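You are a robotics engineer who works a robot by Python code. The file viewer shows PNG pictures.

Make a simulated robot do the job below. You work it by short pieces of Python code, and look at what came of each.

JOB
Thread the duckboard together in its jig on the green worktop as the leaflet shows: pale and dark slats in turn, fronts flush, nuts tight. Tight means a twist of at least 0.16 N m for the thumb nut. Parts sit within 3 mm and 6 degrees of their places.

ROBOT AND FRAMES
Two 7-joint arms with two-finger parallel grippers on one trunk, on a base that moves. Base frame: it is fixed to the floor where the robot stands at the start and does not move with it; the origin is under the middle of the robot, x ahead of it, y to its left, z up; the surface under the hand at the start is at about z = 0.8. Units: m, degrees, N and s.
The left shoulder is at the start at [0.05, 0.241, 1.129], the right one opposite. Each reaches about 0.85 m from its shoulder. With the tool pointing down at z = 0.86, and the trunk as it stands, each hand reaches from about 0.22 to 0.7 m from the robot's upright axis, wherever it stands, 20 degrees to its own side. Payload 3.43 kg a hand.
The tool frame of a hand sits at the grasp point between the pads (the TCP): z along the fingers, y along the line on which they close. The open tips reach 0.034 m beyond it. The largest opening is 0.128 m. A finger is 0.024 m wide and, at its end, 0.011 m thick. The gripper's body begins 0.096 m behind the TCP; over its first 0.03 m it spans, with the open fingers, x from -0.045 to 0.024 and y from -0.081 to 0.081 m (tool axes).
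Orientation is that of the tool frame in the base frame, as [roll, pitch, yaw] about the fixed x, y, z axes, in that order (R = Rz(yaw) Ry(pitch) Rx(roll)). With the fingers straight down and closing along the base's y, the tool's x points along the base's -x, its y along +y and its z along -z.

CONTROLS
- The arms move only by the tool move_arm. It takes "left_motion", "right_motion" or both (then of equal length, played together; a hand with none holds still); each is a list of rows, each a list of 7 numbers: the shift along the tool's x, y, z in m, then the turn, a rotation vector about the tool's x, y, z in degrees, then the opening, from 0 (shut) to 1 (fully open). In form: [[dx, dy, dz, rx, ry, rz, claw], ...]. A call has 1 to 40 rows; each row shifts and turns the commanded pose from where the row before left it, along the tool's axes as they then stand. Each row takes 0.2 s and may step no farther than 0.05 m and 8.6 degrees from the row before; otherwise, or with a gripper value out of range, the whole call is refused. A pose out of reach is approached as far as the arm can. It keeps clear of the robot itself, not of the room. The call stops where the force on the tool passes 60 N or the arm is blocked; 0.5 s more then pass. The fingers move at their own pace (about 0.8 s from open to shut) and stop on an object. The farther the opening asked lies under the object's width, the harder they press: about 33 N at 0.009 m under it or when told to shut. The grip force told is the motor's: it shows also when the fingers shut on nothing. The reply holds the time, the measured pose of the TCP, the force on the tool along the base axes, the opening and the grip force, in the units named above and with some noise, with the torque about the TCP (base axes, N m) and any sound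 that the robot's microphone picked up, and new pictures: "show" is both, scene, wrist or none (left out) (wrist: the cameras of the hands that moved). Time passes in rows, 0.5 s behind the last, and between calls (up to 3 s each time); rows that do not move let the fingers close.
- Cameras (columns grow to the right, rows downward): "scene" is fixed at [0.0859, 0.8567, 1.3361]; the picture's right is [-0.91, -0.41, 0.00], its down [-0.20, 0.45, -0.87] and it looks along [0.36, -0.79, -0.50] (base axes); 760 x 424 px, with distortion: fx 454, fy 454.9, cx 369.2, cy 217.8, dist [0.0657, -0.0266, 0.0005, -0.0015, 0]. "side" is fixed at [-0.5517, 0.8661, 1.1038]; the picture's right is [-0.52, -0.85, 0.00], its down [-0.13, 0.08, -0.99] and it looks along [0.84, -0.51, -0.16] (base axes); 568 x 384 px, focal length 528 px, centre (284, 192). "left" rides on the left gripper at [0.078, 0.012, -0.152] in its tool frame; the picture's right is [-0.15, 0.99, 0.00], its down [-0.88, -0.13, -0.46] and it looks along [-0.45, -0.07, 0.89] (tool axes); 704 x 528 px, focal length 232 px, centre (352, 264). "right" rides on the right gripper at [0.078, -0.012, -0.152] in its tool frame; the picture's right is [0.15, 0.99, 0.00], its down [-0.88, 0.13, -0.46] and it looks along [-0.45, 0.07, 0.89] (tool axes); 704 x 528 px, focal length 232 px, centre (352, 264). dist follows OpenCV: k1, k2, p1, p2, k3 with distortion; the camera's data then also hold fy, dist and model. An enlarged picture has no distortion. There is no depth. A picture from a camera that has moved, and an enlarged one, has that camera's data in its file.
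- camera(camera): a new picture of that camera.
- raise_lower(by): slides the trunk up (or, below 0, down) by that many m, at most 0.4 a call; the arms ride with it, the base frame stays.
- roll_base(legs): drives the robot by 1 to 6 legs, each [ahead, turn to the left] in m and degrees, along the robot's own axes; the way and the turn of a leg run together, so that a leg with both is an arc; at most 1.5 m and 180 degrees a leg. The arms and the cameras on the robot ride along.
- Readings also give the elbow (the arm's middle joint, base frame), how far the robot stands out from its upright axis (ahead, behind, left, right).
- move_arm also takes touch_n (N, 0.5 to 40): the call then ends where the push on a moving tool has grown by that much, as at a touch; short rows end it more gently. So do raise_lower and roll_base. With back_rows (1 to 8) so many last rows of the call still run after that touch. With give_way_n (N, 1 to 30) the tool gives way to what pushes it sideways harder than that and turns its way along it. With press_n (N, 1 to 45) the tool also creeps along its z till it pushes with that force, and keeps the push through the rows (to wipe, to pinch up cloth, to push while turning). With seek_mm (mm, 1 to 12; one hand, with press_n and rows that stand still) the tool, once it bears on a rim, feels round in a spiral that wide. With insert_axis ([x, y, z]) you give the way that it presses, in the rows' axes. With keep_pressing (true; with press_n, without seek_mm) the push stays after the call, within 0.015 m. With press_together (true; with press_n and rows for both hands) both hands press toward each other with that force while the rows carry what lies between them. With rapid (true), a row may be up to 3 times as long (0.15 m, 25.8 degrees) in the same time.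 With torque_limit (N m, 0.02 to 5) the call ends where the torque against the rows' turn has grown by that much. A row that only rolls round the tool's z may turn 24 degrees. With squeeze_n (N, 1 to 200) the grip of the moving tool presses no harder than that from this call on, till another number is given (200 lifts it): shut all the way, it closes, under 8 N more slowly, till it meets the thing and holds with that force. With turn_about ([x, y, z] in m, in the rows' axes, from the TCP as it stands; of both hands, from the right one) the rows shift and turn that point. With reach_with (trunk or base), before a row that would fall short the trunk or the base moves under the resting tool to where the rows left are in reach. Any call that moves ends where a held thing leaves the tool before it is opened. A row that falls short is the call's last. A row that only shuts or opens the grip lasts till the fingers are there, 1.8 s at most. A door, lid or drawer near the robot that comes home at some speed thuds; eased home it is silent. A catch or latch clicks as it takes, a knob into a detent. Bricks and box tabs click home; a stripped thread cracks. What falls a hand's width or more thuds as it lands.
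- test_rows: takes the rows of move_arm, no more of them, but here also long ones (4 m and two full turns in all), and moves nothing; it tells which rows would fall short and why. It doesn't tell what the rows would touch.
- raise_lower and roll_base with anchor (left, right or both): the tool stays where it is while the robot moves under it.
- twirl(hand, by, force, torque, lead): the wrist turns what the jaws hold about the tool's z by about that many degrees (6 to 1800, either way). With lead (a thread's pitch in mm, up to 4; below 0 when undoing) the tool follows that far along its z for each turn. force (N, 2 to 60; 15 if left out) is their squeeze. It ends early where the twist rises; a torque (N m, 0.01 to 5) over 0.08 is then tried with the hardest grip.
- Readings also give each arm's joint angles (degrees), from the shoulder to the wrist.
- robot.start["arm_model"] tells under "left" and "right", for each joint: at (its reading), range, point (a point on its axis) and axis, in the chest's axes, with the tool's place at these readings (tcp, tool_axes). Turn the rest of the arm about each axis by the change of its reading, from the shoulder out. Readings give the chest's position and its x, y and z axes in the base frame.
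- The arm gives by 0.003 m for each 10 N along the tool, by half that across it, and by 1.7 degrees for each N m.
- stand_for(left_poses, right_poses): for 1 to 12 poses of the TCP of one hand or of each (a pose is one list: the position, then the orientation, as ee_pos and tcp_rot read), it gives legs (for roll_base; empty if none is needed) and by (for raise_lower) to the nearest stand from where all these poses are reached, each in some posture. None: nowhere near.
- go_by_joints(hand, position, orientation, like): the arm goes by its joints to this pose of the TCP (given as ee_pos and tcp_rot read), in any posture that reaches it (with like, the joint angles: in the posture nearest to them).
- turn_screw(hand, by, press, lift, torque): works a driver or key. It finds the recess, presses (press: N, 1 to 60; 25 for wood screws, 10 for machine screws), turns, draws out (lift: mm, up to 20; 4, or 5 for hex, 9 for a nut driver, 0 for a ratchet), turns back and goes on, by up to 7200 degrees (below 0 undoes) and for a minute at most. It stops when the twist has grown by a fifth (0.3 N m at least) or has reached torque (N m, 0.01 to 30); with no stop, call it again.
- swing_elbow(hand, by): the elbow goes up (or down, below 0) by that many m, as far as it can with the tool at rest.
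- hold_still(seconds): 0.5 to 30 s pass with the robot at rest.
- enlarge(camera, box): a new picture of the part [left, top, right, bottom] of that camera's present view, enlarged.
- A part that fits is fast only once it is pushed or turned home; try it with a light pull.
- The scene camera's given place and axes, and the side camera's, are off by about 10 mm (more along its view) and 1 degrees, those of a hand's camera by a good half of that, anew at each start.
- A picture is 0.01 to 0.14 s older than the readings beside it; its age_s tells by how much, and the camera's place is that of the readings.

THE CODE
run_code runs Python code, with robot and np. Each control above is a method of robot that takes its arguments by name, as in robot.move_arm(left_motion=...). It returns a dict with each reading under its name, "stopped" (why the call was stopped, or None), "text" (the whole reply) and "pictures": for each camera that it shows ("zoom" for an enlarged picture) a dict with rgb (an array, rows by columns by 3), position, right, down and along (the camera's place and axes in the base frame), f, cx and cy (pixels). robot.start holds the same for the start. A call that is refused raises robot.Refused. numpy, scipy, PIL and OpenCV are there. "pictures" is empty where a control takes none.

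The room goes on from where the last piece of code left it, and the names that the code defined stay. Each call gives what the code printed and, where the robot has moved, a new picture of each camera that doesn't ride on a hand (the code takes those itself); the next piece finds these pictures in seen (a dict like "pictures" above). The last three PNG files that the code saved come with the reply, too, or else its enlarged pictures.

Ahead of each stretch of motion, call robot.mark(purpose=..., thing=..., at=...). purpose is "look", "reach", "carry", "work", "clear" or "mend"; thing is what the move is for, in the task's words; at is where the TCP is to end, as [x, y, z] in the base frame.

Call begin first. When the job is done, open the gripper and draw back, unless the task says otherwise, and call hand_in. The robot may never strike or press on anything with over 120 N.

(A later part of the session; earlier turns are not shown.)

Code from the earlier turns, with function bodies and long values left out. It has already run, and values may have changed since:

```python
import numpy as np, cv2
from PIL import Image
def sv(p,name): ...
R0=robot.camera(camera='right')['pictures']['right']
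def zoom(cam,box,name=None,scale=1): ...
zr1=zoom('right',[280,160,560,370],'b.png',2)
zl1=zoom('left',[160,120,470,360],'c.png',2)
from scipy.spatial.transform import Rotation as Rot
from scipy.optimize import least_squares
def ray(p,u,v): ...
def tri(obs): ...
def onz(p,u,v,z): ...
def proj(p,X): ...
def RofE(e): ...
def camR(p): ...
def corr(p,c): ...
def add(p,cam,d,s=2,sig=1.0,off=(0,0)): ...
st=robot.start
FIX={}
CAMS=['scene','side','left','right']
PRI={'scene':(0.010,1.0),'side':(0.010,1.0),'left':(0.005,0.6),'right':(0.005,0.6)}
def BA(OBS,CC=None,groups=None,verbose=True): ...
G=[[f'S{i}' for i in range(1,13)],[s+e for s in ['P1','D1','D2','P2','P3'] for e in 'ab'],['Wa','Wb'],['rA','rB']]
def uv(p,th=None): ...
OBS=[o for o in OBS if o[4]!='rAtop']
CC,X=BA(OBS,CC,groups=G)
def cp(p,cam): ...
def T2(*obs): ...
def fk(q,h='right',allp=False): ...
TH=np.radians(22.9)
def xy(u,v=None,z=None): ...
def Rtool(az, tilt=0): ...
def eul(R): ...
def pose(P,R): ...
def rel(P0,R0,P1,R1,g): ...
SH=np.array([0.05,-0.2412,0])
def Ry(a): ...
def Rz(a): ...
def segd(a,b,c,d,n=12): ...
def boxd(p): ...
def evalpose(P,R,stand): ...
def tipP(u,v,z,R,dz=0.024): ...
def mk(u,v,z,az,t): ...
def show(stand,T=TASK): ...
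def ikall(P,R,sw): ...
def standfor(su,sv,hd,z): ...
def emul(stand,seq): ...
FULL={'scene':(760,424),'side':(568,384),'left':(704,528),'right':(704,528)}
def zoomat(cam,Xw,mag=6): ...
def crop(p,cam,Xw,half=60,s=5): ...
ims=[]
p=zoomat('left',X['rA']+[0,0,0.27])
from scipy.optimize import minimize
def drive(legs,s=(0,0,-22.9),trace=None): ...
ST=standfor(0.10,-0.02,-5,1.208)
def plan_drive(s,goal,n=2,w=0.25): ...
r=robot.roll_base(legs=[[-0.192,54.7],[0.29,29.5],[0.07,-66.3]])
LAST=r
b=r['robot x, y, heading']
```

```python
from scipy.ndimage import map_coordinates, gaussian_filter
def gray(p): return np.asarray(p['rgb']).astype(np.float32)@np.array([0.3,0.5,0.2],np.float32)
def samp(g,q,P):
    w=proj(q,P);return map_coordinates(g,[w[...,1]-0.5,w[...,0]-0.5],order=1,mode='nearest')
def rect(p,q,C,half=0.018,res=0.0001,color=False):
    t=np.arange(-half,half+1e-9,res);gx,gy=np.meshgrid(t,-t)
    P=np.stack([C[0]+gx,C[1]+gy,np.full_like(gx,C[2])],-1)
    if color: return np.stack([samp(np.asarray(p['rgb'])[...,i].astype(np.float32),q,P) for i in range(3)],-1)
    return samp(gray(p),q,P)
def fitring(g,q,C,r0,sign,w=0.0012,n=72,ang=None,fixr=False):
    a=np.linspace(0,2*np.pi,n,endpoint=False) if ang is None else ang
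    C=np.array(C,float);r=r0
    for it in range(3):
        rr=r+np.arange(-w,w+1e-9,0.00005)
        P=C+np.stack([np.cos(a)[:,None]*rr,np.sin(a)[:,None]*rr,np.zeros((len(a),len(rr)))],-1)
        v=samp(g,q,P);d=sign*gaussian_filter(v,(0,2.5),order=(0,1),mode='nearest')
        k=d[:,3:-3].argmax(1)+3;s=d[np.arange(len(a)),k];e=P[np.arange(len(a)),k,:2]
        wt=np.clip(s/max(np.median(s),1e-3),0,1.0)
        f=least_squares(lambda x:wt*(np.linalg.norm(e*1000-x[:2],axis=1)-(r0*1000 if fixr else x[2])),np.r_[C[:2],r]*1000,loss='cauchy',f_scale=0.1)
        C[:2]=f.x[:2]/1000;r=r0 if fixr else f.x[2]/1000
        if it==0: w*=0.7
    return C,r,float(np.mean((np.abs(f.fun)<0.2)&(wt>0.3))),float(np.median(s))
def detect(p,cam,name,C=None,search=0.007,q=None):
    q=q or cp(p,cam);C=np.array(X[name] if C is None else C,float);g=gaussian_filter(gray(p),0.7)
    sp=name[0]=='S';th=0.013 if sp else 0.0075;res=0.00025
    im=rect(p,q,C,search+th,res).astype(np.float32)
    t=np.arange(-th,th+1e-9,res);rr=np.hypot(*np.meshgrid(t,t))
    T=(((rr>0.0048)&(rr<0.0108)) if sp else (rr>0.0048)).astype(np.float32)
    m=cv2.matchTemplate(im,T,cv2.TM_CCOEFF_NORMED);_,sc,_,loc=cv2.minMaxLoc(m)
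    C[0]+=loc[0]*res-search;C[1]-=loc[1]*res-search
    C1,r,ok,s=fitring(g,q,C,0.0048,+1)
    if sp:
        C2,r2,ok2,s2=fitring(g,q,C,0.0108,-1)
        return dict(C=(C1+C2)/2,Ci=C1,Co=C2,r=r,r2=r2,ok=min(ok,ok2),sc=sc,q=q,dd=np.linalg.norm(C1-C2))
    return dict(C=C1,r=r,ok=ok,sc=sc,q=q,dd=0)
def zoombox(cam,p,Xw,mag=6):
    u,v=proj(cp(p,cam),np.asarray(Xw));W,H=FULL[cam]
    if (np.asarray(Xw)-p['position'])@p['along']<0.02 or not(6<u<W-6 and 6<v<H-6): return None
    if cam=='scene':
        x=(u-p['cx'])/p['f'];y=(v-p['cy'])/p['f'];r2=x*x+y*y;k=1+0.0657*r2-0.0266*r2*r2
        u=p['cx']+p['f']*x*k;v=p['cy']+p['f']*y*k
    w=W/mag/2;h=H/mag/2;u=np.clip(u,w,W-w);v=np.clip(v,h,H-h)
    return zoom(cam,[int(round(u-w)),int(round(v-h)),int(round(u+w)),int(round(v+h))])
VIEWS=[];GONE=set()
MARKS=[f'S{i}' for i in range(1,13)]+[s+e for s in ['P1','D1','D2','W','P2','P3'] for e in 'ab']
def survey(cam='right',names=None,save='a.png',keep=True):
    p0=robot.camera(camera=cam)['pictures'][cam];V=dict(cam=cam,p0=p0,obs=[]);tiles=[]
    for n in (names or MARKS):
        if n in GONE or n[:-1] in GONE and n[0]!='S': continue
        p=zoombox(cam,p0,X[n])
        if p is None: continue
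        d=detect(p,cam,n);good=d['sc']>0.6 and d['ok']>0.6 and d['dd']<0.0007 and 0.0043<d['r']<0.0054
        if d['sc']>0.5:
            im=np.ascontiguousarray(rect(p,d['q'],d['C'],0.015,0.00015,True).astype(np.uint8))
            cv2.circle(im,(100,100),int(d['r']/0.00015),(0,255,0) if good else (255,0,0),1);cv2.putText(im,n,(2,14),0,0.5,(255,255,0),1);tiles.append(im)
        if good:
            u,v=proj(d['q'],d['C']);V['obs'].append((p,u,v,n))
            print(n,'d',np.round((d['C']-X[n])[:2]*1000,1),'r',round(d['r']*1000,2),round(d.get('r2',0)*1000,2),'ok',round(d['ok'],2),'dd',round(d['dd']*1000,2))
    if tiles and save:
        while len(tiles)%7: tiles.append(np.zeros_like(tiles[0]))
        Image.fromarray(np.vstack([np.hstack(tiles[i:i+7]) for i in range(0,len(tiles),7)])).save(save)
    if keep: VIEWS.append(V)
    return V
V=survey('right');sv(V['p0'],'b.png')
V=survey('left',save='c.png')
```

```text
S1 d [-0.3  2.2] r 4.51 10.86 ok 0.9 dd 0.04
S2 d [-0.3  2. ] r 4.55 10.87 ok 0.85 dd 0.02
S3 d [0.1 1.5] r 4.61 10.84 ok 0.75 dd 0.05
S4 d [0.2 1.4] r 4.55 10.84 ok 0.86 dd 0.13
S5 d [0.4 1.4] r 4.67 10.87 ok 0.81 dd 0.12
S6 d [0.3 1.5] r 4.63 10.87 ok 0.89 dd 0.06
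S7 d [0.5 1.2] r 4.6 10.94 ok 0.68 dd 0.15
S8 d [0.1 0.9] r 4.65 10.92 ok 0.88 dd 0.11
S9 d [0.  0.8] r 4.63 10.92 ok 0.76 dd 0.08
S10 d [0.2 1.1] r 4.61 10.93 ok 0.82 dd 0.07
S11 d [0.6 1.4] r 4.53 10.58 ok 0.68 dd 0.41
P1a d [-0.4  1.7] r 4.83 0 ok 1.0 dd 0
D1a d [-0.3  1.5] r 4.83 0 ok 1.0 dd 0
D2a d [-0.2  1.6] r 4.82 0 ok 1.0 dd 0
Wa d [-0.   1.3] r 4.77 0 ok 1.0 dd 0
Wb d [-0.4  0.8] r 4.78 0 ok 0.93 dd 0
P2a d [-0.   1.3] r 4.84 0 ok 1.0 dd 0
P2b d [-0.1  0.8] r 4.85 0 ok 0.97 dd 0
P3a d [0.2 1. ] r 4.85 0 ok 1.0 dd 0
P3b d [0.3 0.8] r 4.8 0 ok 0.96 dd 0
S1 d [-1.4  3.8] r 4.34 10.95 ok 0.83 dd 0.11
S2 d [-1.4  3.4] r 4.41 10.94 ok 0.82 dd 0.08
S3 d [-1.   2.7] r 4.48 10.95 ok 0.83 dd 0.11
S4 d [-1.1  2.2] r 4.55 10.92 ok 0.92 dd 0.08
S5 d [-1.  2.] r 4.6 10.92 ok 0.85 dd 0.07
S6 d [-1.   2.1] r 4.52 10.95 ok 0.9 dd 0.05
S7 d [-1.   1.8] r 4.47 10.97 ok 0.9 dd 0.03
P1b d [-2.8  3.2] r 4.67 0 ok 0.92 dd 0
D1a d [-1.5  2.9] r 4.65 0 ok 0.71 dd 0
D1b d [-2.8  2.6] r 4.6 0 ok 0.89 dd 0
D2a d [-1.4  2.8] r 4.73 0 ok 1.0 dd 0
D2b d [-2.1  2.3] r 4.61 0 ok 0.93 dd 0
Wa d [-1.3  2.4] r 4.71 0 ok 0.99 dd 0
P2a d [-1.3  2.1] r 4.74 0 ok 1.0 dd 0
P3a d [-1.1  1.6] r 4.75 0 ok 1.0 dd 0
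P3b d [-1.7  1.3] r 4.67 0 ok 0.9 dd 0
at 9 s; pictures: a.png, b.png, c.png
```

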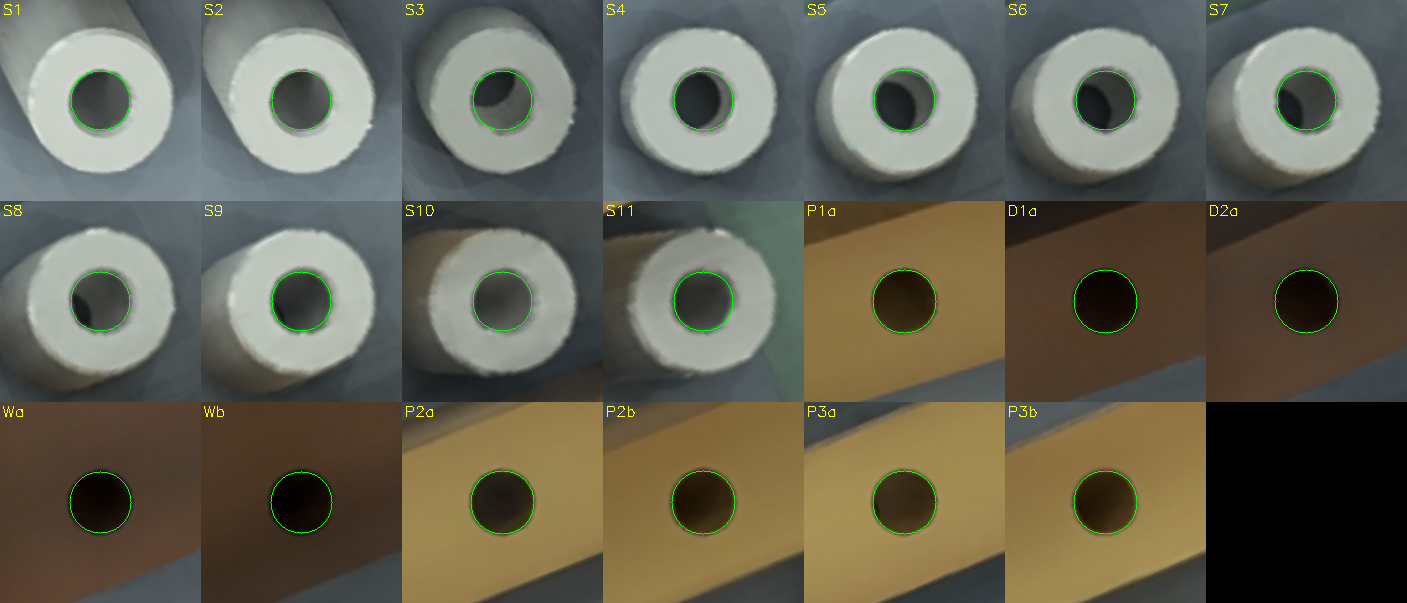

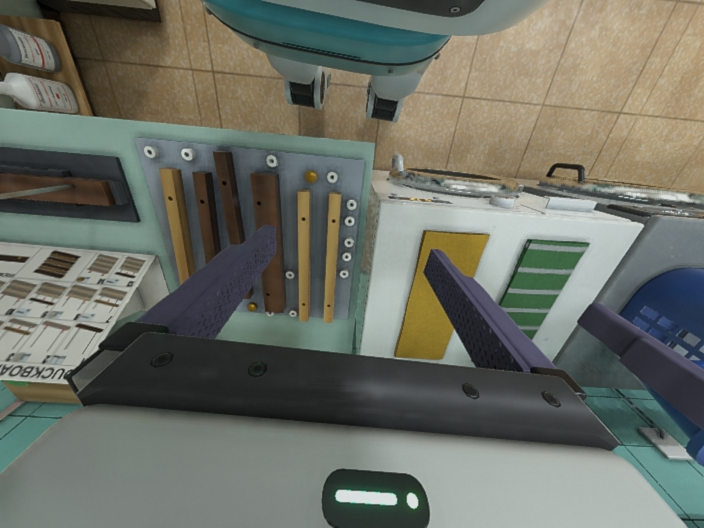

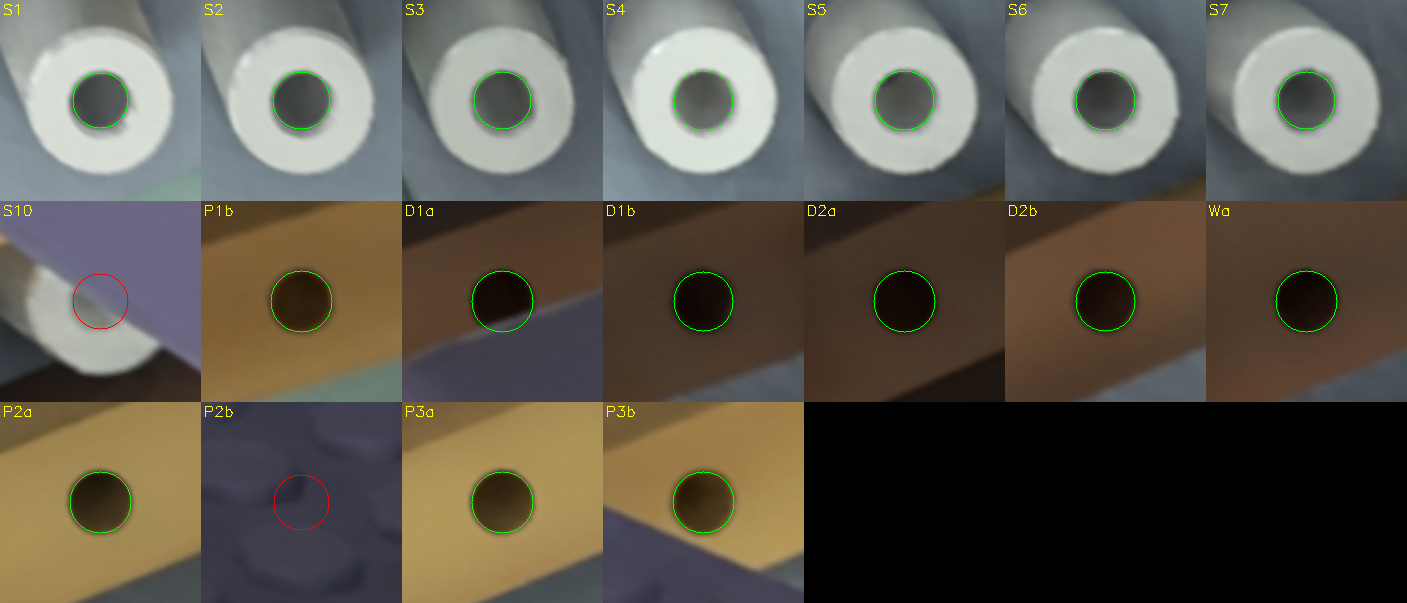

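```python
from scipy.ndimage import uniform_filter1d
def SHW(r=None):
    r=r or LAST;return np.array(r['chest position'])+np.array(r['chest axes']).T@SH
def azt(R):
    x=R[:,0];y=R[:,1]
    h=np.cross([0,0,1.],y) ;h/=np.linalg.norm(h)
    return (np.degrees(np.arctan2(h[1],h[0])-TH)+150)%360-150,np.degrees(np.arctan2(R[:,2]@h,-R[2,2]))
print(azt(Rtool(85,40)),azt(RofE(LAST['right_tcp_rot'])))
CMD={h:(np.array(LAST[h+'_ee_pos']),RofE(LAST[h+'_tcp_rot'])) for h in('left','right')}
GRIP={'left':1.0,'right':1.0}
def dense(a,b,kind,rmin=0.0,n=60):
    # a,b = (P,az,tilt,opening m)
    t=np.linspace(0,1,n+1)[1:,None];A=np.r_[a[0],a[1:]];B=np.r_[b[0],b[1:]];D=A+(B-A)*t
    if kind=='arc':
        S=SHW()
        def cyl(w):
            W=w[0]-0.236*Rtool(w[1],w[2])[:,2]-S;return np.array([np.hypot(W[0],W[1]),np.arctan2(W[1],W[0]),W[2]])
        c=cyl(a)+(cyl(b)-cyl(a))*t
        if rmin: c[:,0]+=max(0,rmin-c[n//2,0])*np.sin(np.pi*t[:,0])
        for i in range(n): D[i,:3]=S+[c[i,0]*np.cos(c[i,1]),c[i,0]*np.sin(c[i,1]),c[i,2]]+0.236*Rtool(D[i,3],D[i,4])[:,2]
    return D
def plan(segs,step=0.04,rstep=7.5,start=None,ease=True):
    # segs: (P,az,tilt,open_m,kind[,rmin[,speed factor]])
    P,R=CMD['right'];a=start or (P,*azt(R),GRIP['right']*0.128);D=[np.r_[a[0],a[1:]][None]];K=[]
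    for s in segs:
        b=(np.array(s[0],float),s[1],s[2],a[3] if s[3] is None else s[3]);d=dense(a,b,s[4],s[5] if len(s)>5 else 0);D.append(d);K+=[s[6] if len(s)>6 else 1]*len(d);a=b
    D=np.vstack(D);dd=np.diff(D,axis=0)
    e=np.maximum(np.linalg.norm(dd[:,:3],axis=1)/step,np.hypot(dd[:,3],dd[:,4])/rstep)/np.array(K)+1e-6
    s=np.r_[0,np.cumsum(e)];L=s[-1];m=max(int(L*20),20)
    U=np.column_stack([np.interp(np.linspace(0,L,m),s,D[:,i]) for i in range(6)])
    if len(segs)>1:
        k=min(14,m//3);pad=np.vstack([2*U[0]-U[k:0:-1],U,2*U[-1]-U[-2:-k-2:-1]]);U=uniform_filter1d(pad,2*k+1,axis=0)[k:-k]
    n=int(np.ceil(L+(1.1 if ease else 0)));w=np.ones(n)
    if ease and n>2: w[0]=0.5;w[-1]=0.4
    f=np.cumsum(w)/w.sum()
    return np.column_stack([np.interp(f,np.linspace(0,1,m),U[:,i]) for i in range(6)])
def torows(path,cmd=None):
    P,R=cmd or CMD['right'];rows=[]
    for w in path:
        R1=Rtool(w[3],w[4]);rows.append(rel(P,R,w[:3],R1,np.clip(w[5]/0.128,0,1)));P,R=w[:3].copy(),R1
    return rows,(P,R)
def boxpts(x,y,z,d=0.006):
    g=[np.linspace(a,b,max(2,int((b-a)/d)+1)) for a,b in(x,y,z)];M=np.stack(np.meshgrid(*g,indexing='ij'),-1)
    m=np.ones(M.shape[:3],bool);m[1:-1,1:-1,1:-1]=False;return M[m]
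FING=np.vstack([boxpts((-.012,.012),(0,.011),(-.008,.034),0.003),boxpts((-.012,.012),(0,.018),(-.096,-.008),0.005)])
BODY=np.vstack([boxpts((-.045,.024),(-.083,.083),(-.165,-.096),0.01),boxpts((.03,.098),(-.032,.012),(-.172,-.132),0.01),boxpts((-.04,.04),(-.04,.04),(-.28,-.165),0.02)])
def sdbox(p,c,ang,h):
    q=np.abs((p-c)@Rz(ang))-h;return np.linalg.norm(np.maximum(q,0),axis=1)+np.minimum(q.max(1),0)
def sdcyl(p,c,r,z0,z1):
    q=np.column_stack([np.linalg.norm(p[:,:2]-c[:2],axis=1)-r,np.abs(p[:,2]-(z0+z1)/2)-(z1-z0)/2]);return np.linalg.norm(np.maximum(q,0),axis=1)+np.minimum(q.max(1),0)
ZMAT=0.806;ZTOP=1.135;STACK=0.846
def obstacles(p):
    o={}
    for n in [f'S{i}' for i in range(1,13)]+['N1','N2']:
        if n not in GONE: o[n]=sdcyl(p,X[n],0.011 if n[0]=='S' else 0.0137,ZMAT,ZMAT+0.017)
    for s in ['P1','D1','D2','W','P2','P3']:
        if s in GONE: continue
        a,b=X[s+'a'],X[s+'b'];ang=np.arctan2(*(b-a)[1::-1]);c=(a+b)/2;hh=(c[2]-ZMAT)/2;c[2]-=hh
        if s=='W': c=c+Rz(ang)@[0,0.0115,0]
        o[s]=sdbox(p,c,ang,np.array([0.171,0.0228 if s=='W' else 0.011,hh]))
    for n in('rA','rB'): o[n]=sdcyl(p,X[n],0.004,0.846,ZTOP)
    c=(X['rA']+X['rB'])/2;c[2]=(0.80+STACK)/2
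    o['stack']=sdbox(p,c,TH,np.array([0.011,0.171,(STACK-0.8)/2]));o['jig']=sdbox(p,np.r_[c[:2],0.823]+xy(0.0115,0,0),TH,np.array([0.0228,0.18,0.023]))
    q=p@Rz(TH);a=np.array([0.575,0.80]);b=np.array([0.745,1.065]);s=np.clip((q[:,[0,2]]-a)@(b-a)/((b-a)@(b-a)),0,1)
    o['leaf']=np.hypot(np.linalg.norm(q[:,[0,2]]-a-s[:,None]*(b-a),axis=1),np.maximum(np.abs(q[:,1]+0.443)-0.215,0))
    o['shelf']=sdbox(q,np.array([0.92,-0.3,0.96]),0,np.array([0.103,0.48,0.035]));o['washer']=sdbox(q,np.array([0.7,0.63,0.4]),0,np.array([0.3,0.31,0.45]))
    o['mat']=p[:,2]-ZMAT
    return o
def check(path,held=None,lim=0.02):
    m={};prev=None
    for i,w1 in enumerate(path):
        for w in ([w1] if prev is None else [prev+(w1-prev)*k/3 for k in(1,2,3)]):
            R=Rtool(w[3],w[4]);f=FING+[0,max(w[5],0.022)/2,0];pp=np.vstack([f,f*[1,-1,1],BODY]+([held] if held is not None else []))@R.T+w[:3]
            for k,d in obstacles(pp).items():
                if d.min()<m.get(k,(lim,))[0]: m[k]=(d.min(),i)
        prev=w1
    print('rows',len(path),'near:',{k:(round(float(v[0])*1000,1),v[1]) for k,v in m.items()})
LOG=[]
def report(r,h='right'):
    P=np.array(r[h+'_ee_pos']);R=RofE(r[h+'_tcp_rot']);Pc,Rc=CMD[h]
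    print('t',r['time'],'stop',r['stopped'],'| tcp',uv(P),'err mm',np.round(uv(P-Pc)*1000,1),'rot',np.round(uv(np.degrees(Rot.from_matrix(R@Rc.T).as_rotvec())),2),'F',np.round(uv(r[h+'_ft_force']),1),'M',np.round(uv(r[h+'_ft_torque']),2),'open',r[h+'_opening'],r[h+'_gripper_force'])
    print('   q',r[h+'_joint angles'],'elbow',uv(r[h+'_elbow']),'chest z',r['chest position'][2])
    known=('time','left_','right_','trunk travel','robot x','stands out','chest')
    ex=[l for l in r['text'].split('\n') if not l.startswith(known)]
    if ex: print('   TEXT',ex)
def go(path,still=0,left=None,**kw):
    global LAST
    path=np.vstack([path]+[path[-1:]]*still)
    rows,end=torows(path)
    if left is not None: kw['left_motion']=left
    r=robot.move_arm(right_motion=rows,**kw);LAST=r
    CMD['right']=end;GRIP['right']=rows[-1][6];LOG.append((end,r));report(r)
    return r
def test(path): print(robot.test_rows(right_motion=torows(path)[0])['text'])
def spgrasp(C,az,tilt,clear=0.0015,delta=0.001):
    # TCP for a spacer whose axis is at C (xy) and whose underside is at C[2]
    R=Rtool(az,tilt);a=np.radians(az)+TH;h=np.array([np.cos(a),np.sin(a),0])
    corner=np.array(C,float)+[0,0,clear]-h*delta
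    return corner-R@np.array([-0.012,0,0.034])
g4=spgrasp(np.r_[X['S4'][:2],ZMAT],88,40)
pre=g4+[0,0,0.05]-Rtool(88,40)[:,2]*0.02
p1=plan([(pre,88,40,0.031,'arc',0.30)]);check(p1);test(p1);print(np.array([np.r_[uv(w),w[3:]] for w in p1]))
```

```text
(np.float64(85.0), np.float64(40.0)) (np.float64(175.99982546698618), np.float64(0.1000003046169558))
rows 14 near: {}
every row is in reach
[[  0.3733   0.2569   1.1917 172.589    1.6465   0.1242]
 [  0.3656   0.2413   1.165  165.7673   4.7395   0.1167]
 [  0.3578   0.2288   1.1389 158.9456   7.8326   0.1092]
 [  0.3504   0.2191   1.1136 152.1239  10.9256   0.1017]
 [  0.3439   0.212    1.0889 145.3022  14.0186   0.0942]
 [  0.3388   0.2071   1.0648 138.4805  17.1116   0.0866]
 [  0.3354   0.204    1.0415 131.6588  20.2047   0.0791]
 [  0.334    0.2022   1.0188 124.8371  23.2977   0.0716]
 [  0.3349   0.2013   0.9967 118.0154  26.3907   0.0641]
 [  0.338    0.2006   0.9752 111.1938  29.4837   0.0566]
 [  0.3434   0.1997   0.9543 104.3721  32.5767   0.049 ]
 [  0.3509   0.1979   0.9341  97.5504  35.6698   0.0415]
 [  0.3604   0.195    0.9143  90.7287  38.7628   0.034 ]
 [  0.3647   0.1933   0.9066  88.      40.       0.031 ]]
at 9 s; pictures: scene, side
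```

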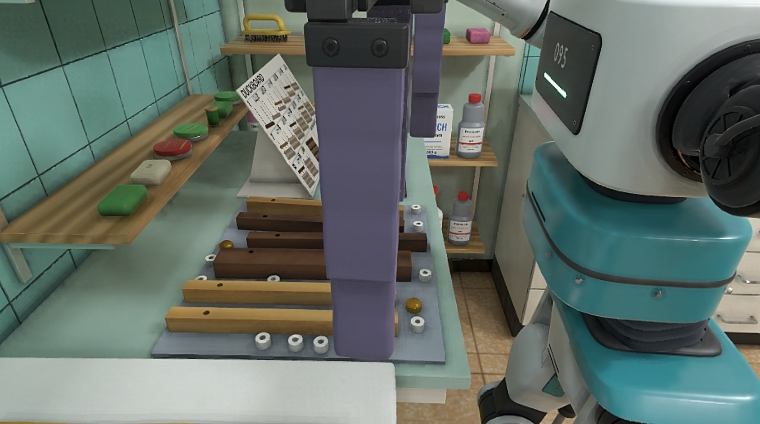

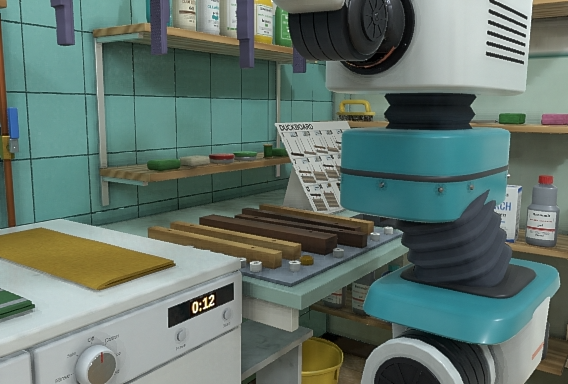

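```python
Pl,Rl=CMD['left'];Cb=np.array(LAST['chest position']);Rb=np.array(LAST['chest axes']).T
Pl1=Cb+Rb@np.array([0.15,0.52,-0.24]);n=9;w=np.r_[0.5,np.ones(n-2),0.5];f=np.cumsum(w)/w.sum()
lrows=[];P,R=Pl,Rl
for t in f:
    P1=Pl+(Pl1-Pl)*t;R1=Rz(np.radians(40*t))@Rl;lrows.append(rel(P,R,P1,R1,1.0));P,R=P1,R1
print(robot.test_rows(left_motion=lrows,right_motion=torows(p1[:9])[0])['text'])
robot.mark(purpose="reach",thing="spacer",at=[float(a) for a in g4])
r=go(p1[:9],left=lrows)
print(r['left_ee_pos'],r['left_elbow'])
V=survey('right');sv(V['p0'],'b.png')
```

```text
every row is in reach
t 11.2 stop None | tcp [0.3369 0.1996 0.9978] err mm [ 2.1 -1.6  1.1] rot [ 0.05  0.13 -0.07] F [-0.2  0.5  0.3] M [-0.   -0.01  0.02] open 0.064 0.1
   q [91.5, 34.4, -91.3, 127.8, -75.7, 65.9, -31.5] elbow [ 0.3637 -0.1923  1.2147] chest z 1.2087
   TEXT ["left joints allow a turn about the tool's z of: [200.0, -160.0]", "right joints allow a turn about the tool's z of: [280.0, -140.0]"]
[-0.0453, 0.7777, 0.9689] [-0.2816, 0.6489, 1.334]
S3 d [-1.4  0.8] r 4.88 10.92 ok 0.61 dd 0.45
S4 d [-1.2  0.8] r 4.53 10.95 ok 0.81 dd 0.06
S6 d [-0.9  0.9] r 4.55 10.94 ok 0.62 dd 0.03
S7 d [-0.6  0.6] r 4.55 10.99 ok 0.89 dd 0.03
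S8 d [-0.9  0.4] r 4.62 10.99 ok 0.85 dd 0.06
S9 d [-0.7  0.2] r 4.56 11.0 ok 0.82 dd 0.04
P2a d [-1.3  0.7] r 4.87 0 ok 1.0 dd 0
at 11 s; pictures: scene, side, a.png, b.png
```

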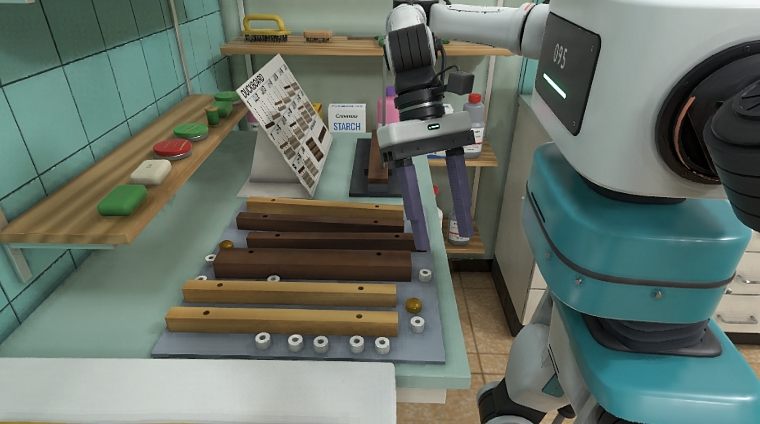

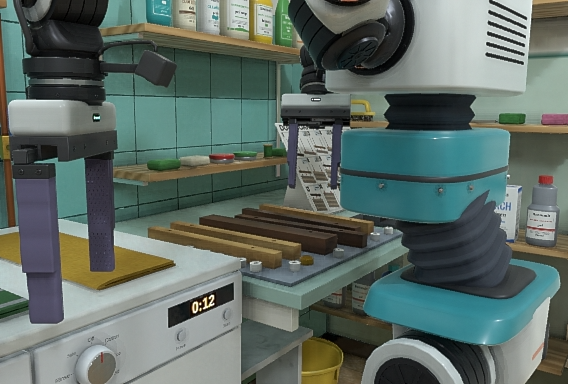

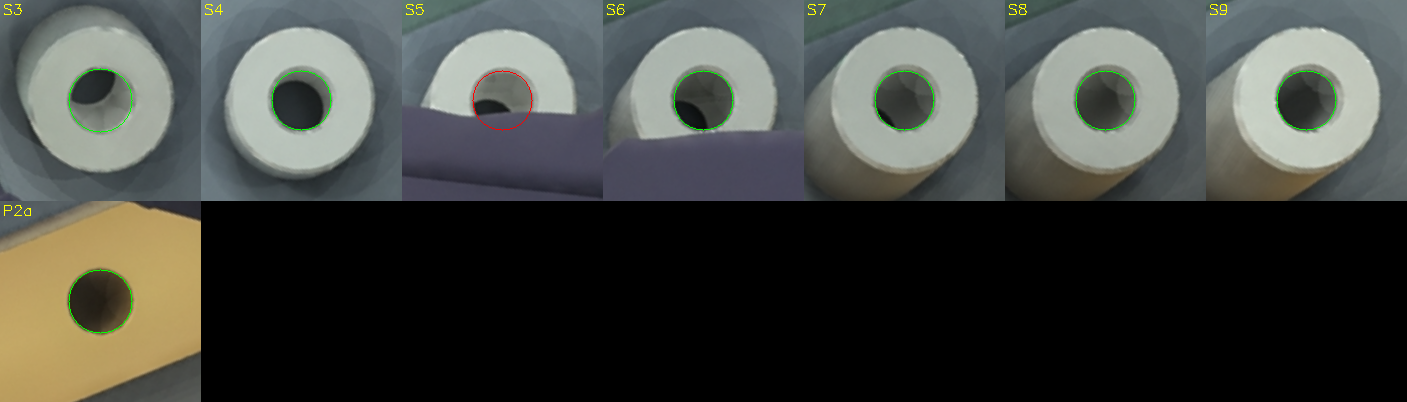

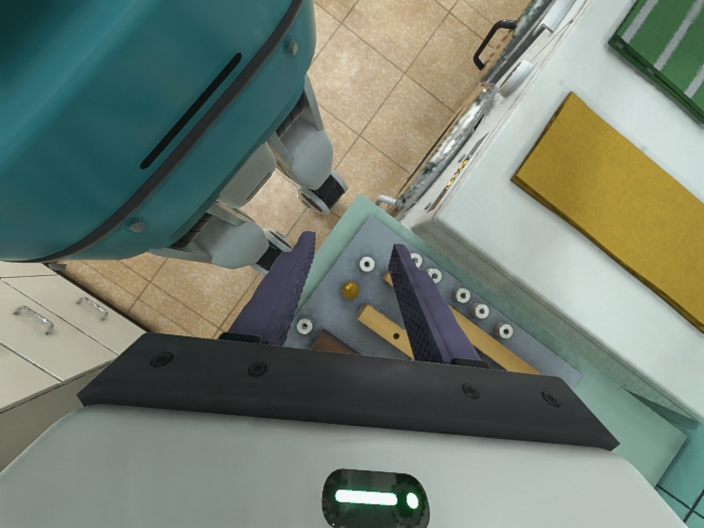

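```python
Vs=survey('scene',save=None)
r=go(p1[9:])
V=survey('right');sv(V['p0'],'b.png')
zc=zoom('side',[20,10,200,160],'c.png',2)
```

```text
S3 d [0.1 0.2] r 4.48 10.98 ok 0.86 dd 0.03
S4 d [-0.1  0.3] r 4.57 10.96 ok 0.96 dd 0.01
S5 d [0.2 0.3] r 4.58 10.95 ok 0.97 dd 0.02
S6 d [0.2 0.4] r 4.58 10.97 ok 0.97 dd 0.02
S7 d [0.5 0.3] r 4.58 10.97 ok 0.97 dd 0.02
S8 d [0.2 0.1] r 4.59 10.97 ok 0.93 dd 0.04
S9 d [0.2 0. ] r 4.57 10.98 ok 0.89 dd 0.01
S10 d [0.7 0.2] r 4.51 10.99 ok 0.64 dd 0.05
S12 d [0.1 0.4] r 4.46 10.99 ok 0.61 dd 0.03
P1a d [0.3 0.1] r 4.89 0 ok 1.0 dd 0
P1b d [0.  0.3] r 4.84 0 ok 0.92 dd 0
D1a d [ 0.3 -0.2] r 4.87 0 ok 0.99 dd 0
D1b d [-0.1  0. ] r 4.81 0 ok 0.89 dd 0
D2a d [ 0.2 -0.2] r 4.84 0 ok 0.99 dd 0
D2b d [ 0.4 -0.1] r 4.82 0 ok 0.94 dd 0
Wa d [0.3 0. ] r 4.86 0 ok 0.99 dd 0
Wb d [ 0.2 -0.1] r 4.78 0 ok 0.99 dd 0
P2a d [ 0.1 -0.1] r 4.87 0 ok 1.0 dd 0
P2b d [ 0.4 -0.3] r 4.89 0 ok 1.0 dd 0
P3a d [ 0.3 -0.2] r 4.86 0 ok 1.0 dd 0
P3b d [ 0.6 -0.2] r 4.87 0 ok 1.0 dd 0
t 12.7 stop None | tcp [0.3675 0.1914 0.9071] err mm [ 2.8 -2.   0.5] rot [-0.01 -0.31 -0.06] F [0.2 0.4 0.1] M [-0.    0.02 -0.02] open 0.0308 0.1
   q [74.2, 48.8, -100.6, 132.2, -107.8, 40.9, -8.7] elbow [ 0.3006 -0.2505  1.1435] chest z 1.2062
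   TEXT ["right joints allow a turn about the tool's z of: [190.0, -240.0]"]
S4 d [ 0.3 -1.1] r 4.85 10.82 ok 0.61 dd 0.42
S5 d [ 0.3 -1.8] r 4.86 10.85 ok 0.74 dd 0.49
S6 d [ 0.  -1.9] r 4.5 10.87 ok 0.82 dd 0.02
S7 d [-0.1 -2.3] r 4.52 10.9 ok 0.93 dd 0.01
S8 d [-0.7 -2.5] r 4.54 10.91 ok 0.85 dd 0.04
S9 d [-0.9 -2.6] r 4.51 10.94 ok 0.81 dd 0.01
S10 d [-0.3 -1.7] r 4.54 10.98 ok 0.74 dd 0.02
S11 d [ 0.5 -1.2] r 4.49 11.11 ok 0.65 dd 0.08
Wb d [-0.6 -1.6] r 4.74 0 ok 0.92 dd 0
P2a d [-0.7 -1. ] r 4.85 0 ok 1.0 dd 0
P2b d [-0.4 -1.6] r 4.9 0 ok 1.0 dd 0
P3a d [-0.4 -1.7] r 4.85 0 ok 1.0 dd 0
P3b d [-0.4 -1.9] r 4.87 0 ok 0.93 dd 0
at 13 s; pictures: scene, side, a.png, b.png, c.png
```

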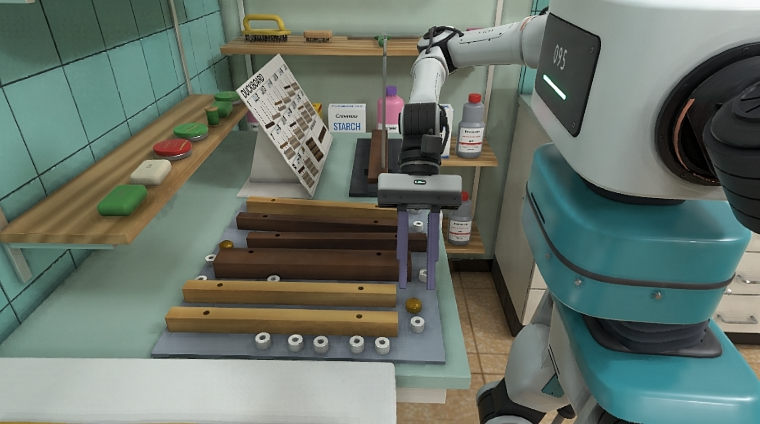

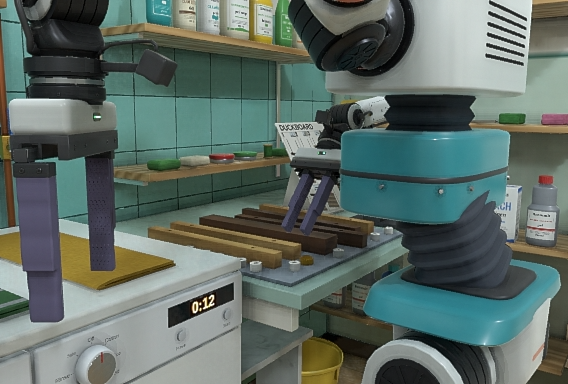

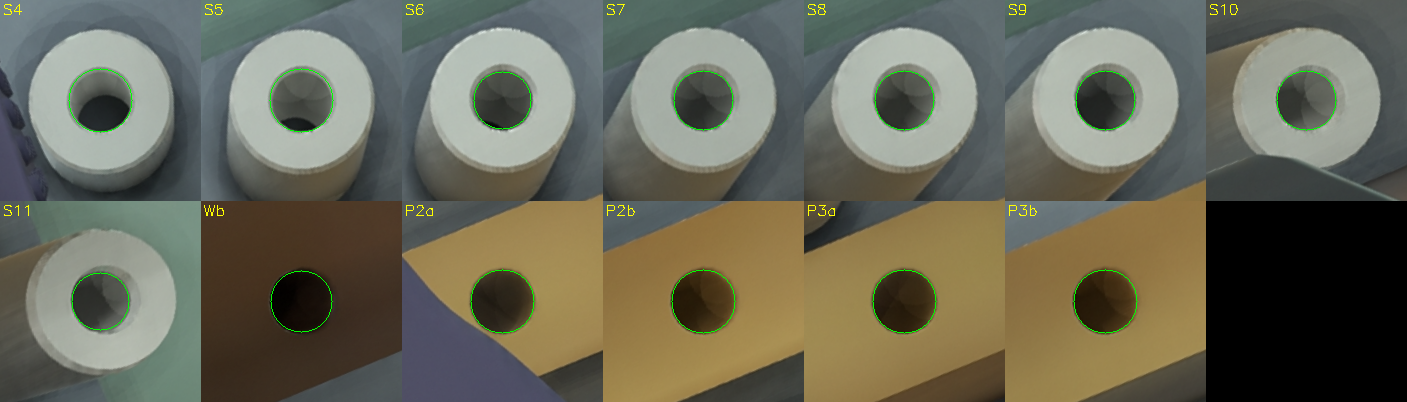

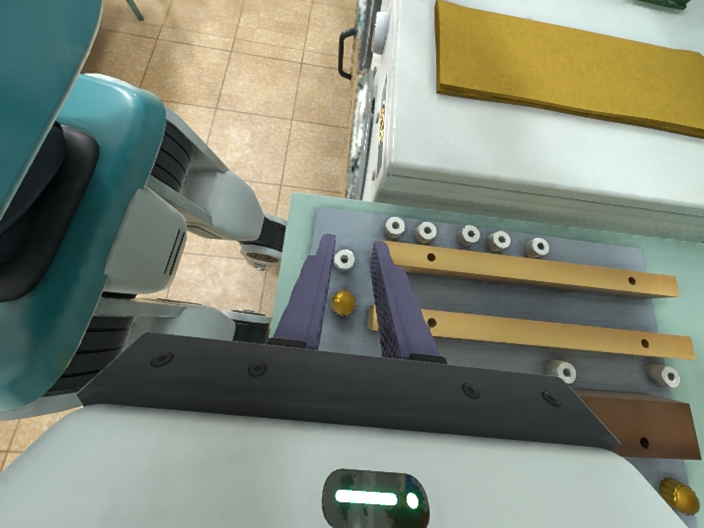

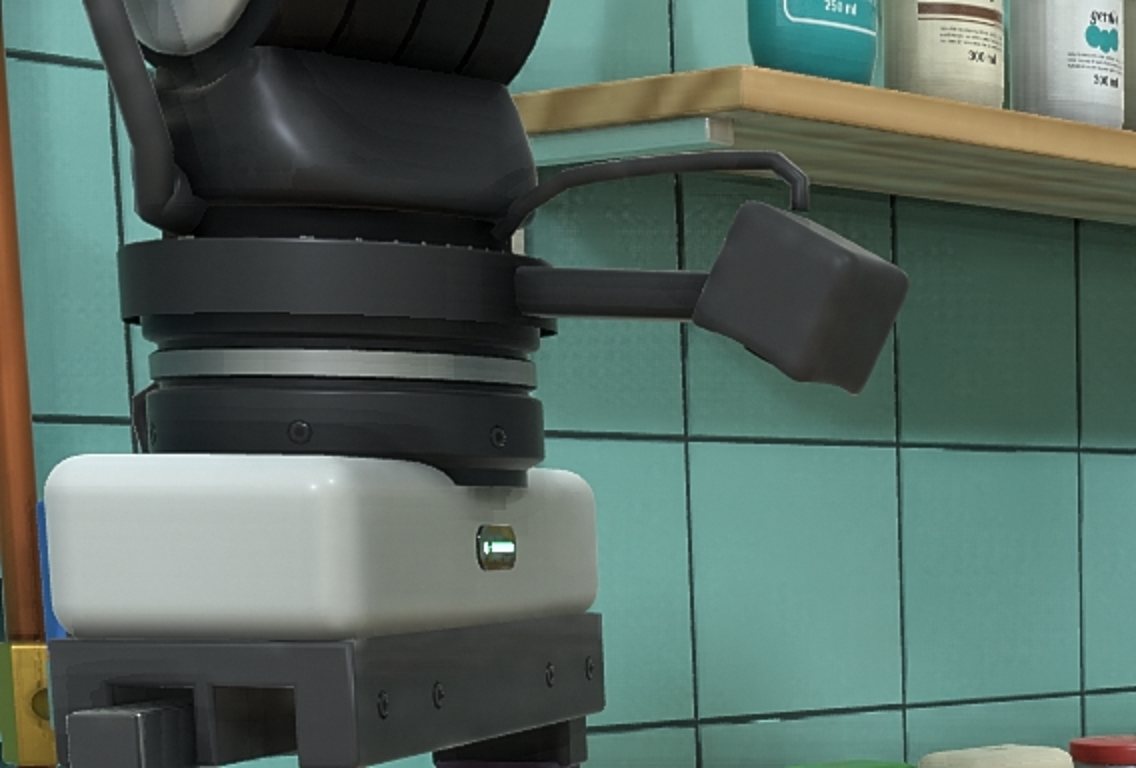

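```python
BODY=np.vstack([boxpts((-.045,.024),(-.083,.083),(-.165,-.096),0.01),boxpts((.03,.107),(-.03,.006),(-.195,-.148),0.01),boxpts((-.04,.04),(-.04,.04),(-.28,-.165),0.02)])
# start pictures as views
for p,cam in((zr1,'right'),(zl1,'left')):
    Vv=dict(cam=cam,p0=p,obs=[])
    for n in MARKS:
        u,v=proj(cp(p,cam),X[n])
        if not(20<u<684 and 20<v<508): continue
        d=detect(p,cam,n,search=0.003)
        if d['sc']>0.6 and d['ok']>0.6 and d['dd']<0.0007: Vv['obs'].append((p,*proj(d['q'],d['C']),n))
    VIEWS.append(Vv);print(cam,len(Vv['obs']))
EXTRA=[o for o in OBS if o[4] in FIX or o[1]=='side' and o[4] in MARKS]
def BA2(verbose=True,sp=0.0007,sr=0.08,extra_pts=()):
    global CC,X
    names=MARKS+list(extra_pts);nv=len(VIEWS)
    x0=np.concatenate([np.concatenate([CC[c] for c in CAMS]),np.ravel([X[n] for n in names]),np.ravel([V.get('c',np.zeros(6)) for V in VIEWS])])
    ix={n:i for i,n in enumerate(names)};pre=[]
    for V in VIEWS:
        ob=[o for o in V['obs'] if o[3] in ix];R=camR(V['p0']);U,_,Vt=np.linalg.svd(R)
        pre.append((np.array(V['p0']['position']),U@Vt,np.array([ix[o[3]] for o in ob],int),np.array([[(o[1]-o[0]['cx'])/o[0]['f'],(o[2]-o[0]['cy'])/o[0]['f']] for o in ob]).reshape(-1,2),
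            np.array([np.hypot(0.35/o[0]['f'],(0.00015 if o[3][0] in 'Sr' else 0.00005)/np.linalg.norm(X[o[3]]-V['p0']['position'])) for o in ob])))
    def res(x,raw=False):
        C={c:x[6*i:6*i+6] for i,c in enumerate(CAMS)};XX=x[24:24+3*len(names)].reshape(-1,3);VV=x[24+3*len(names):].reshape(-1,6);e=[];rw=[]
        RC={c:Rot.from_rotvec(C[c][3:]).as_matrix() for c in CAMS};RV=Rot.from_rotvec(VV[:,3:]).as_matrix()
        for V,(P,R,ii,m,s),c,Rv in zip(VIEWS,pre,VV,RV):
            hand=V['cam'] in('left','right')
            T=P+R@np.array([0,0,0.17]);P1=P+R@C[V['cam']][:3];R1=R@RC[V['cam']]
            if hand: P1=T+Rv@(P1-T)+c[:3];R1=Rv@R1
            d=(XX[ii]-P1)@R1;r=(d[:,:2]/d[:,2:]-m)/s[:,None];e.append(r.ravel());rw.append(r)
            k=V.get('k',1);e+=[c[:3]/sp*k,c[3:]/np.radians(sr)*k]
        if raw: return rw
        for o in EXTRA:
            e.append((proj(corr(o[0],C[o[1]]),FIX[o[4]] if o[4] in FIX else XX[ix[o[4]]])-o[2:4])/o[5]/(1.5 if o[1] in('scene','side') else 1))
        for c in CAMS: e+=[C[c][:3]/PRI[c][0],C[c][3:]/np.radians(PRI[c][1])]
        for g in G[:3]:
            zz=XX[[ix[n] for n in g],2];e.append((zz-zz.mean())/0.0001)
        e.append(np.array([np.linalg.norm(XX[ix[s+'a']]-XX[ix[s+'b']])-0.24 for s in ['P1','D1','D2','W','P2','P3']])/0.0002)
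        return np.concatenate(e)
    s=least_squares(res,x0,x_scale=0.001,loss='soft_l1',f_scale=2.0,max_nfev=25)
    x=s.x;CC={c:x[6*i:6*i+6] for i,c in enumerate(CAMS)};X.update(dict(zip(names,x[24:24+3*len(names)].reshape(-1,3))))
    cov=np.linalg.inv(s.jac.T@s.jac);sd=np.sqrt(np.diag(cov))
    for V,c,r in zip(VIEWS,x[24+3*len(names):].reshape(-1,6),res(x,True)):
        V['c']=c
        if verbose: print(V['cam'],len(r),'rms',round(float(np.sqrt((r**2).mean())),2) if len(r) else 0,np.round(uv(c[:3])*1000,2),np.round(uv(np.degrees(c[3:])),3))
    for i,c in enumerate(CAMS): print(c,np.round(CC[c][:3]*1000,2),np.round(np.degrees(CC[c][3:]),3),'sd',np.round(sd[6*i:6*i+3]*1000,2),np.round(np.degrees(sd[6*i+3:6*i+6]),3))
    print('z',X['S1'][2],X['P1a'][2],X['Wa'][2],'sd',sd[24:27]*1000)
BA2()
for k in MARKS: print(k,uv(X[k]),end=' ')
for s in ['P1','D1','D2','W','P2','P3']: print(s,np.linalg.norm(X[s+'a']-X[s+'b']))
ps=robot.camera(camera='scene')['pictures']['scene']
zrt=zoombox('scene',ps,X['rA']+[0,0,0.28]);sv(zrt,'a.png')
Image.fromarray(crop(zrt,'scene',X['rA']+[0,0,0.28],90,6)).save('a.png')
```

```text
right 14
left 10
right 20 rms 0.22 [-0.03  0.03 -0.27] [ 0.034 -0.011  0.045]
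left 16 rms 0.19 [ 0.22 -0.26  0.54] [-0.023 -0.006 -0.015]
right 7 rms 0.24 [ 0.98 -1.21 -0.49] [-0.038 -0.012  0.015]
scene 21 rms 0.2 [-0.  0. -0.] [ 0.  0. -0.]
right 13 rms 0.27 [0.05 0.54 1.1 ] [ 0.054  0.089 -0.022]
right 14 rms 0.2 [0.05 0.21 0.7 ] [ 0.032 -0.016  0.007]
left 10 rms 0.2 [-0.04  0.33  0.02] [0.01  0.011 0.012]
scene [-11.06  12.68  -3.02] [-0.335 -0.461 -0.1  ] sd [0.93 0.68 0.53] [0.034 0.073 0.044]
side [-0.36 -2.17 -1.07] [ 0.031  0.422 -0.311] sd [2.2  1.95 1.93] [0.093 0.112 0.091]
left [ 4.78 -0.48  0.74] [ 0.29  -0.724  0.51 ] sd [0.45 0.44 0.63] [0.083 0.088 0.089]
right [-0.45 -4.01  6.56] [-0.05  -0.001 -0.245] sd [0.36 0.37 0.56] [0.065 0.062 0.082]
z 0.8210902421876803 0.8364422687477174 0.8414297953590062 sd [0.6149 0.5897 0.5565]
S1 [ 0.3462 -0.1575  0.8211] S2 [ 0.3449 -0.082   0.8211] S3 [0.3432 0.0921 0.8211] S4 [0.3652 0.2199 0.8211] S5 [0.4208 0.2662 0.8211] S6 [0.4593 0.2647 0.8211] S7 [0.5133 0.2667 0.8211] S8 [0.5521 0.2641 0.8211] S9 [0.6023 0.261  0.8211] S10 [0.617  0.1187 0.8211] S11 [0.7461 0.1218 0.8211] S12 [0.7497 0.0554 0.8211] P1a [ 0.4352 -0.1294  0.8364] P1b [ 0.6741 -0.1526  0.8365] D1a [ 0.4365 -0.0614  0.8364] D1b [ 0.6758 -0.0784  0.8365] D2a [ 0.3932 -0.0065  0.8365] D2b [ 0.6332 -0.0029  0.8365] Wa [0.4288 0.0644 0.8414] Wb [0.6688 0.0633 0.8414] P2a [0.4581 0.1594 0.8365] P2b [0.6981 0.1562 0.8365] P3a [0.4571 0.2278 0.8364] P3b [0.6971 0.225  0.8365] P1 0.23997085506893145
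D1 0.2399476597480771
D2 0.2399883775348604
W 0.24000119359270647
P2 0.24009185210861198
P3 0.2400317499115294
scene mm/px 0.0633
at 13 s; pictures: a.png
```

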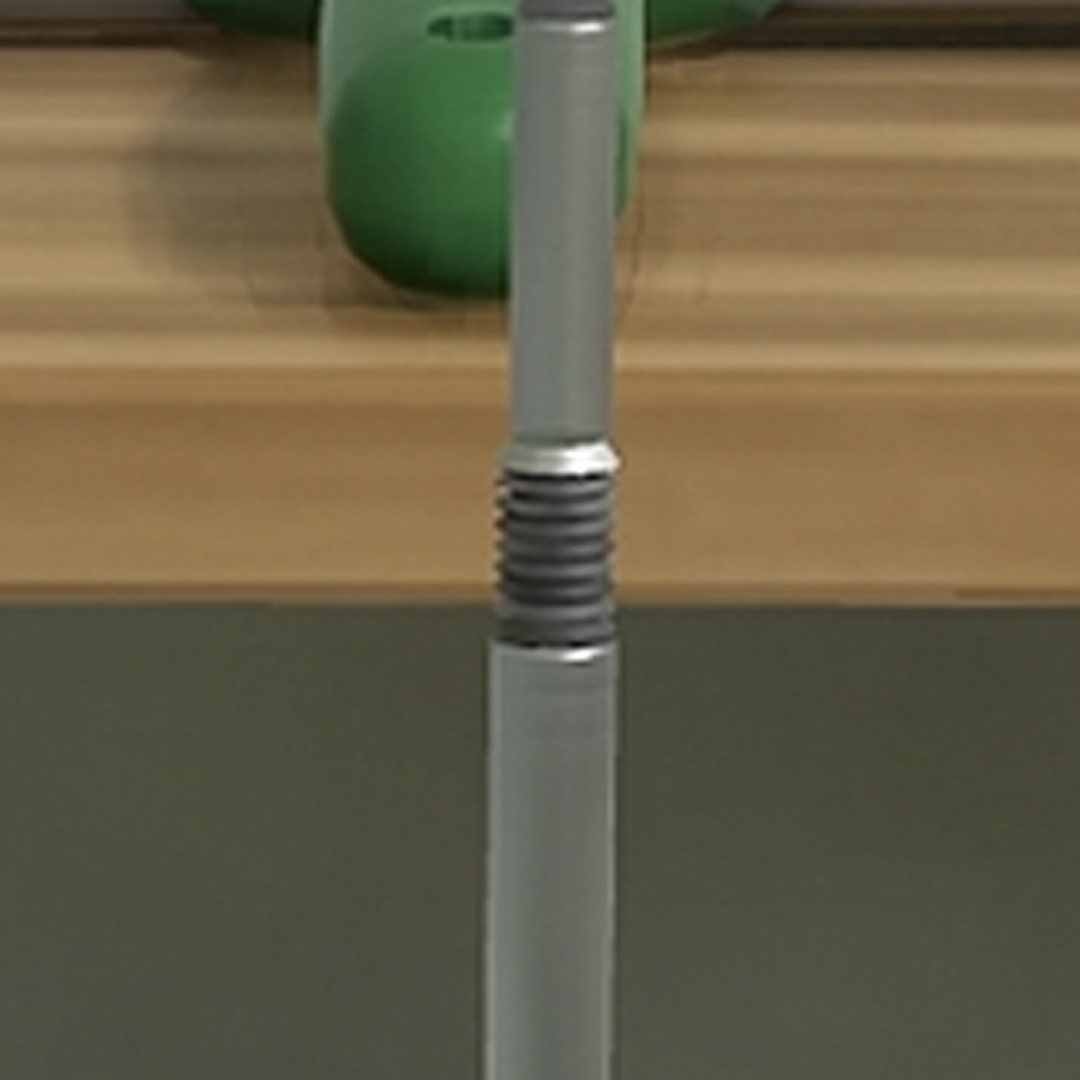

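```python
def orth(R): U,_,Vt=np.linalg.svd(R);return U@Vt
for p,rr in((R0,st),(VIEWS[2]['p0'],LOG[0][1]),(VIEWS[4]['p0'],LOG[1][1])):
    R=RofE(rr['right_tcp_rot']);print(R.T@(p['position']-np.array(rr['right_ee_pos']))*1000,Rot.from_matrix(R.T@orth(camR(p))).as_euler('xyz',degrees=True))
p=robot.camera(camera='right')['pictures']['right'];print(p['position'],VIEWS[4]['p0']['position'],p['age_s'])
print(robot.camera(camera='right')['text'])
```

```text
[  77.8  -12.3 -152.4] [-27.1295   0.0423  81.6148]
[  78.9133  -10.1134 -152.8307] [-27.1324   0.0844  81.7741]
[  76.062   -11.4854 -152.5663] [-27.0284   0.0036  81.5658]
[0.2667 0.2777 1.0728] [0.2667 0.2777 1.0728] 0.047
taken
at 13 s; pictures: none, as the robot has not moved
```

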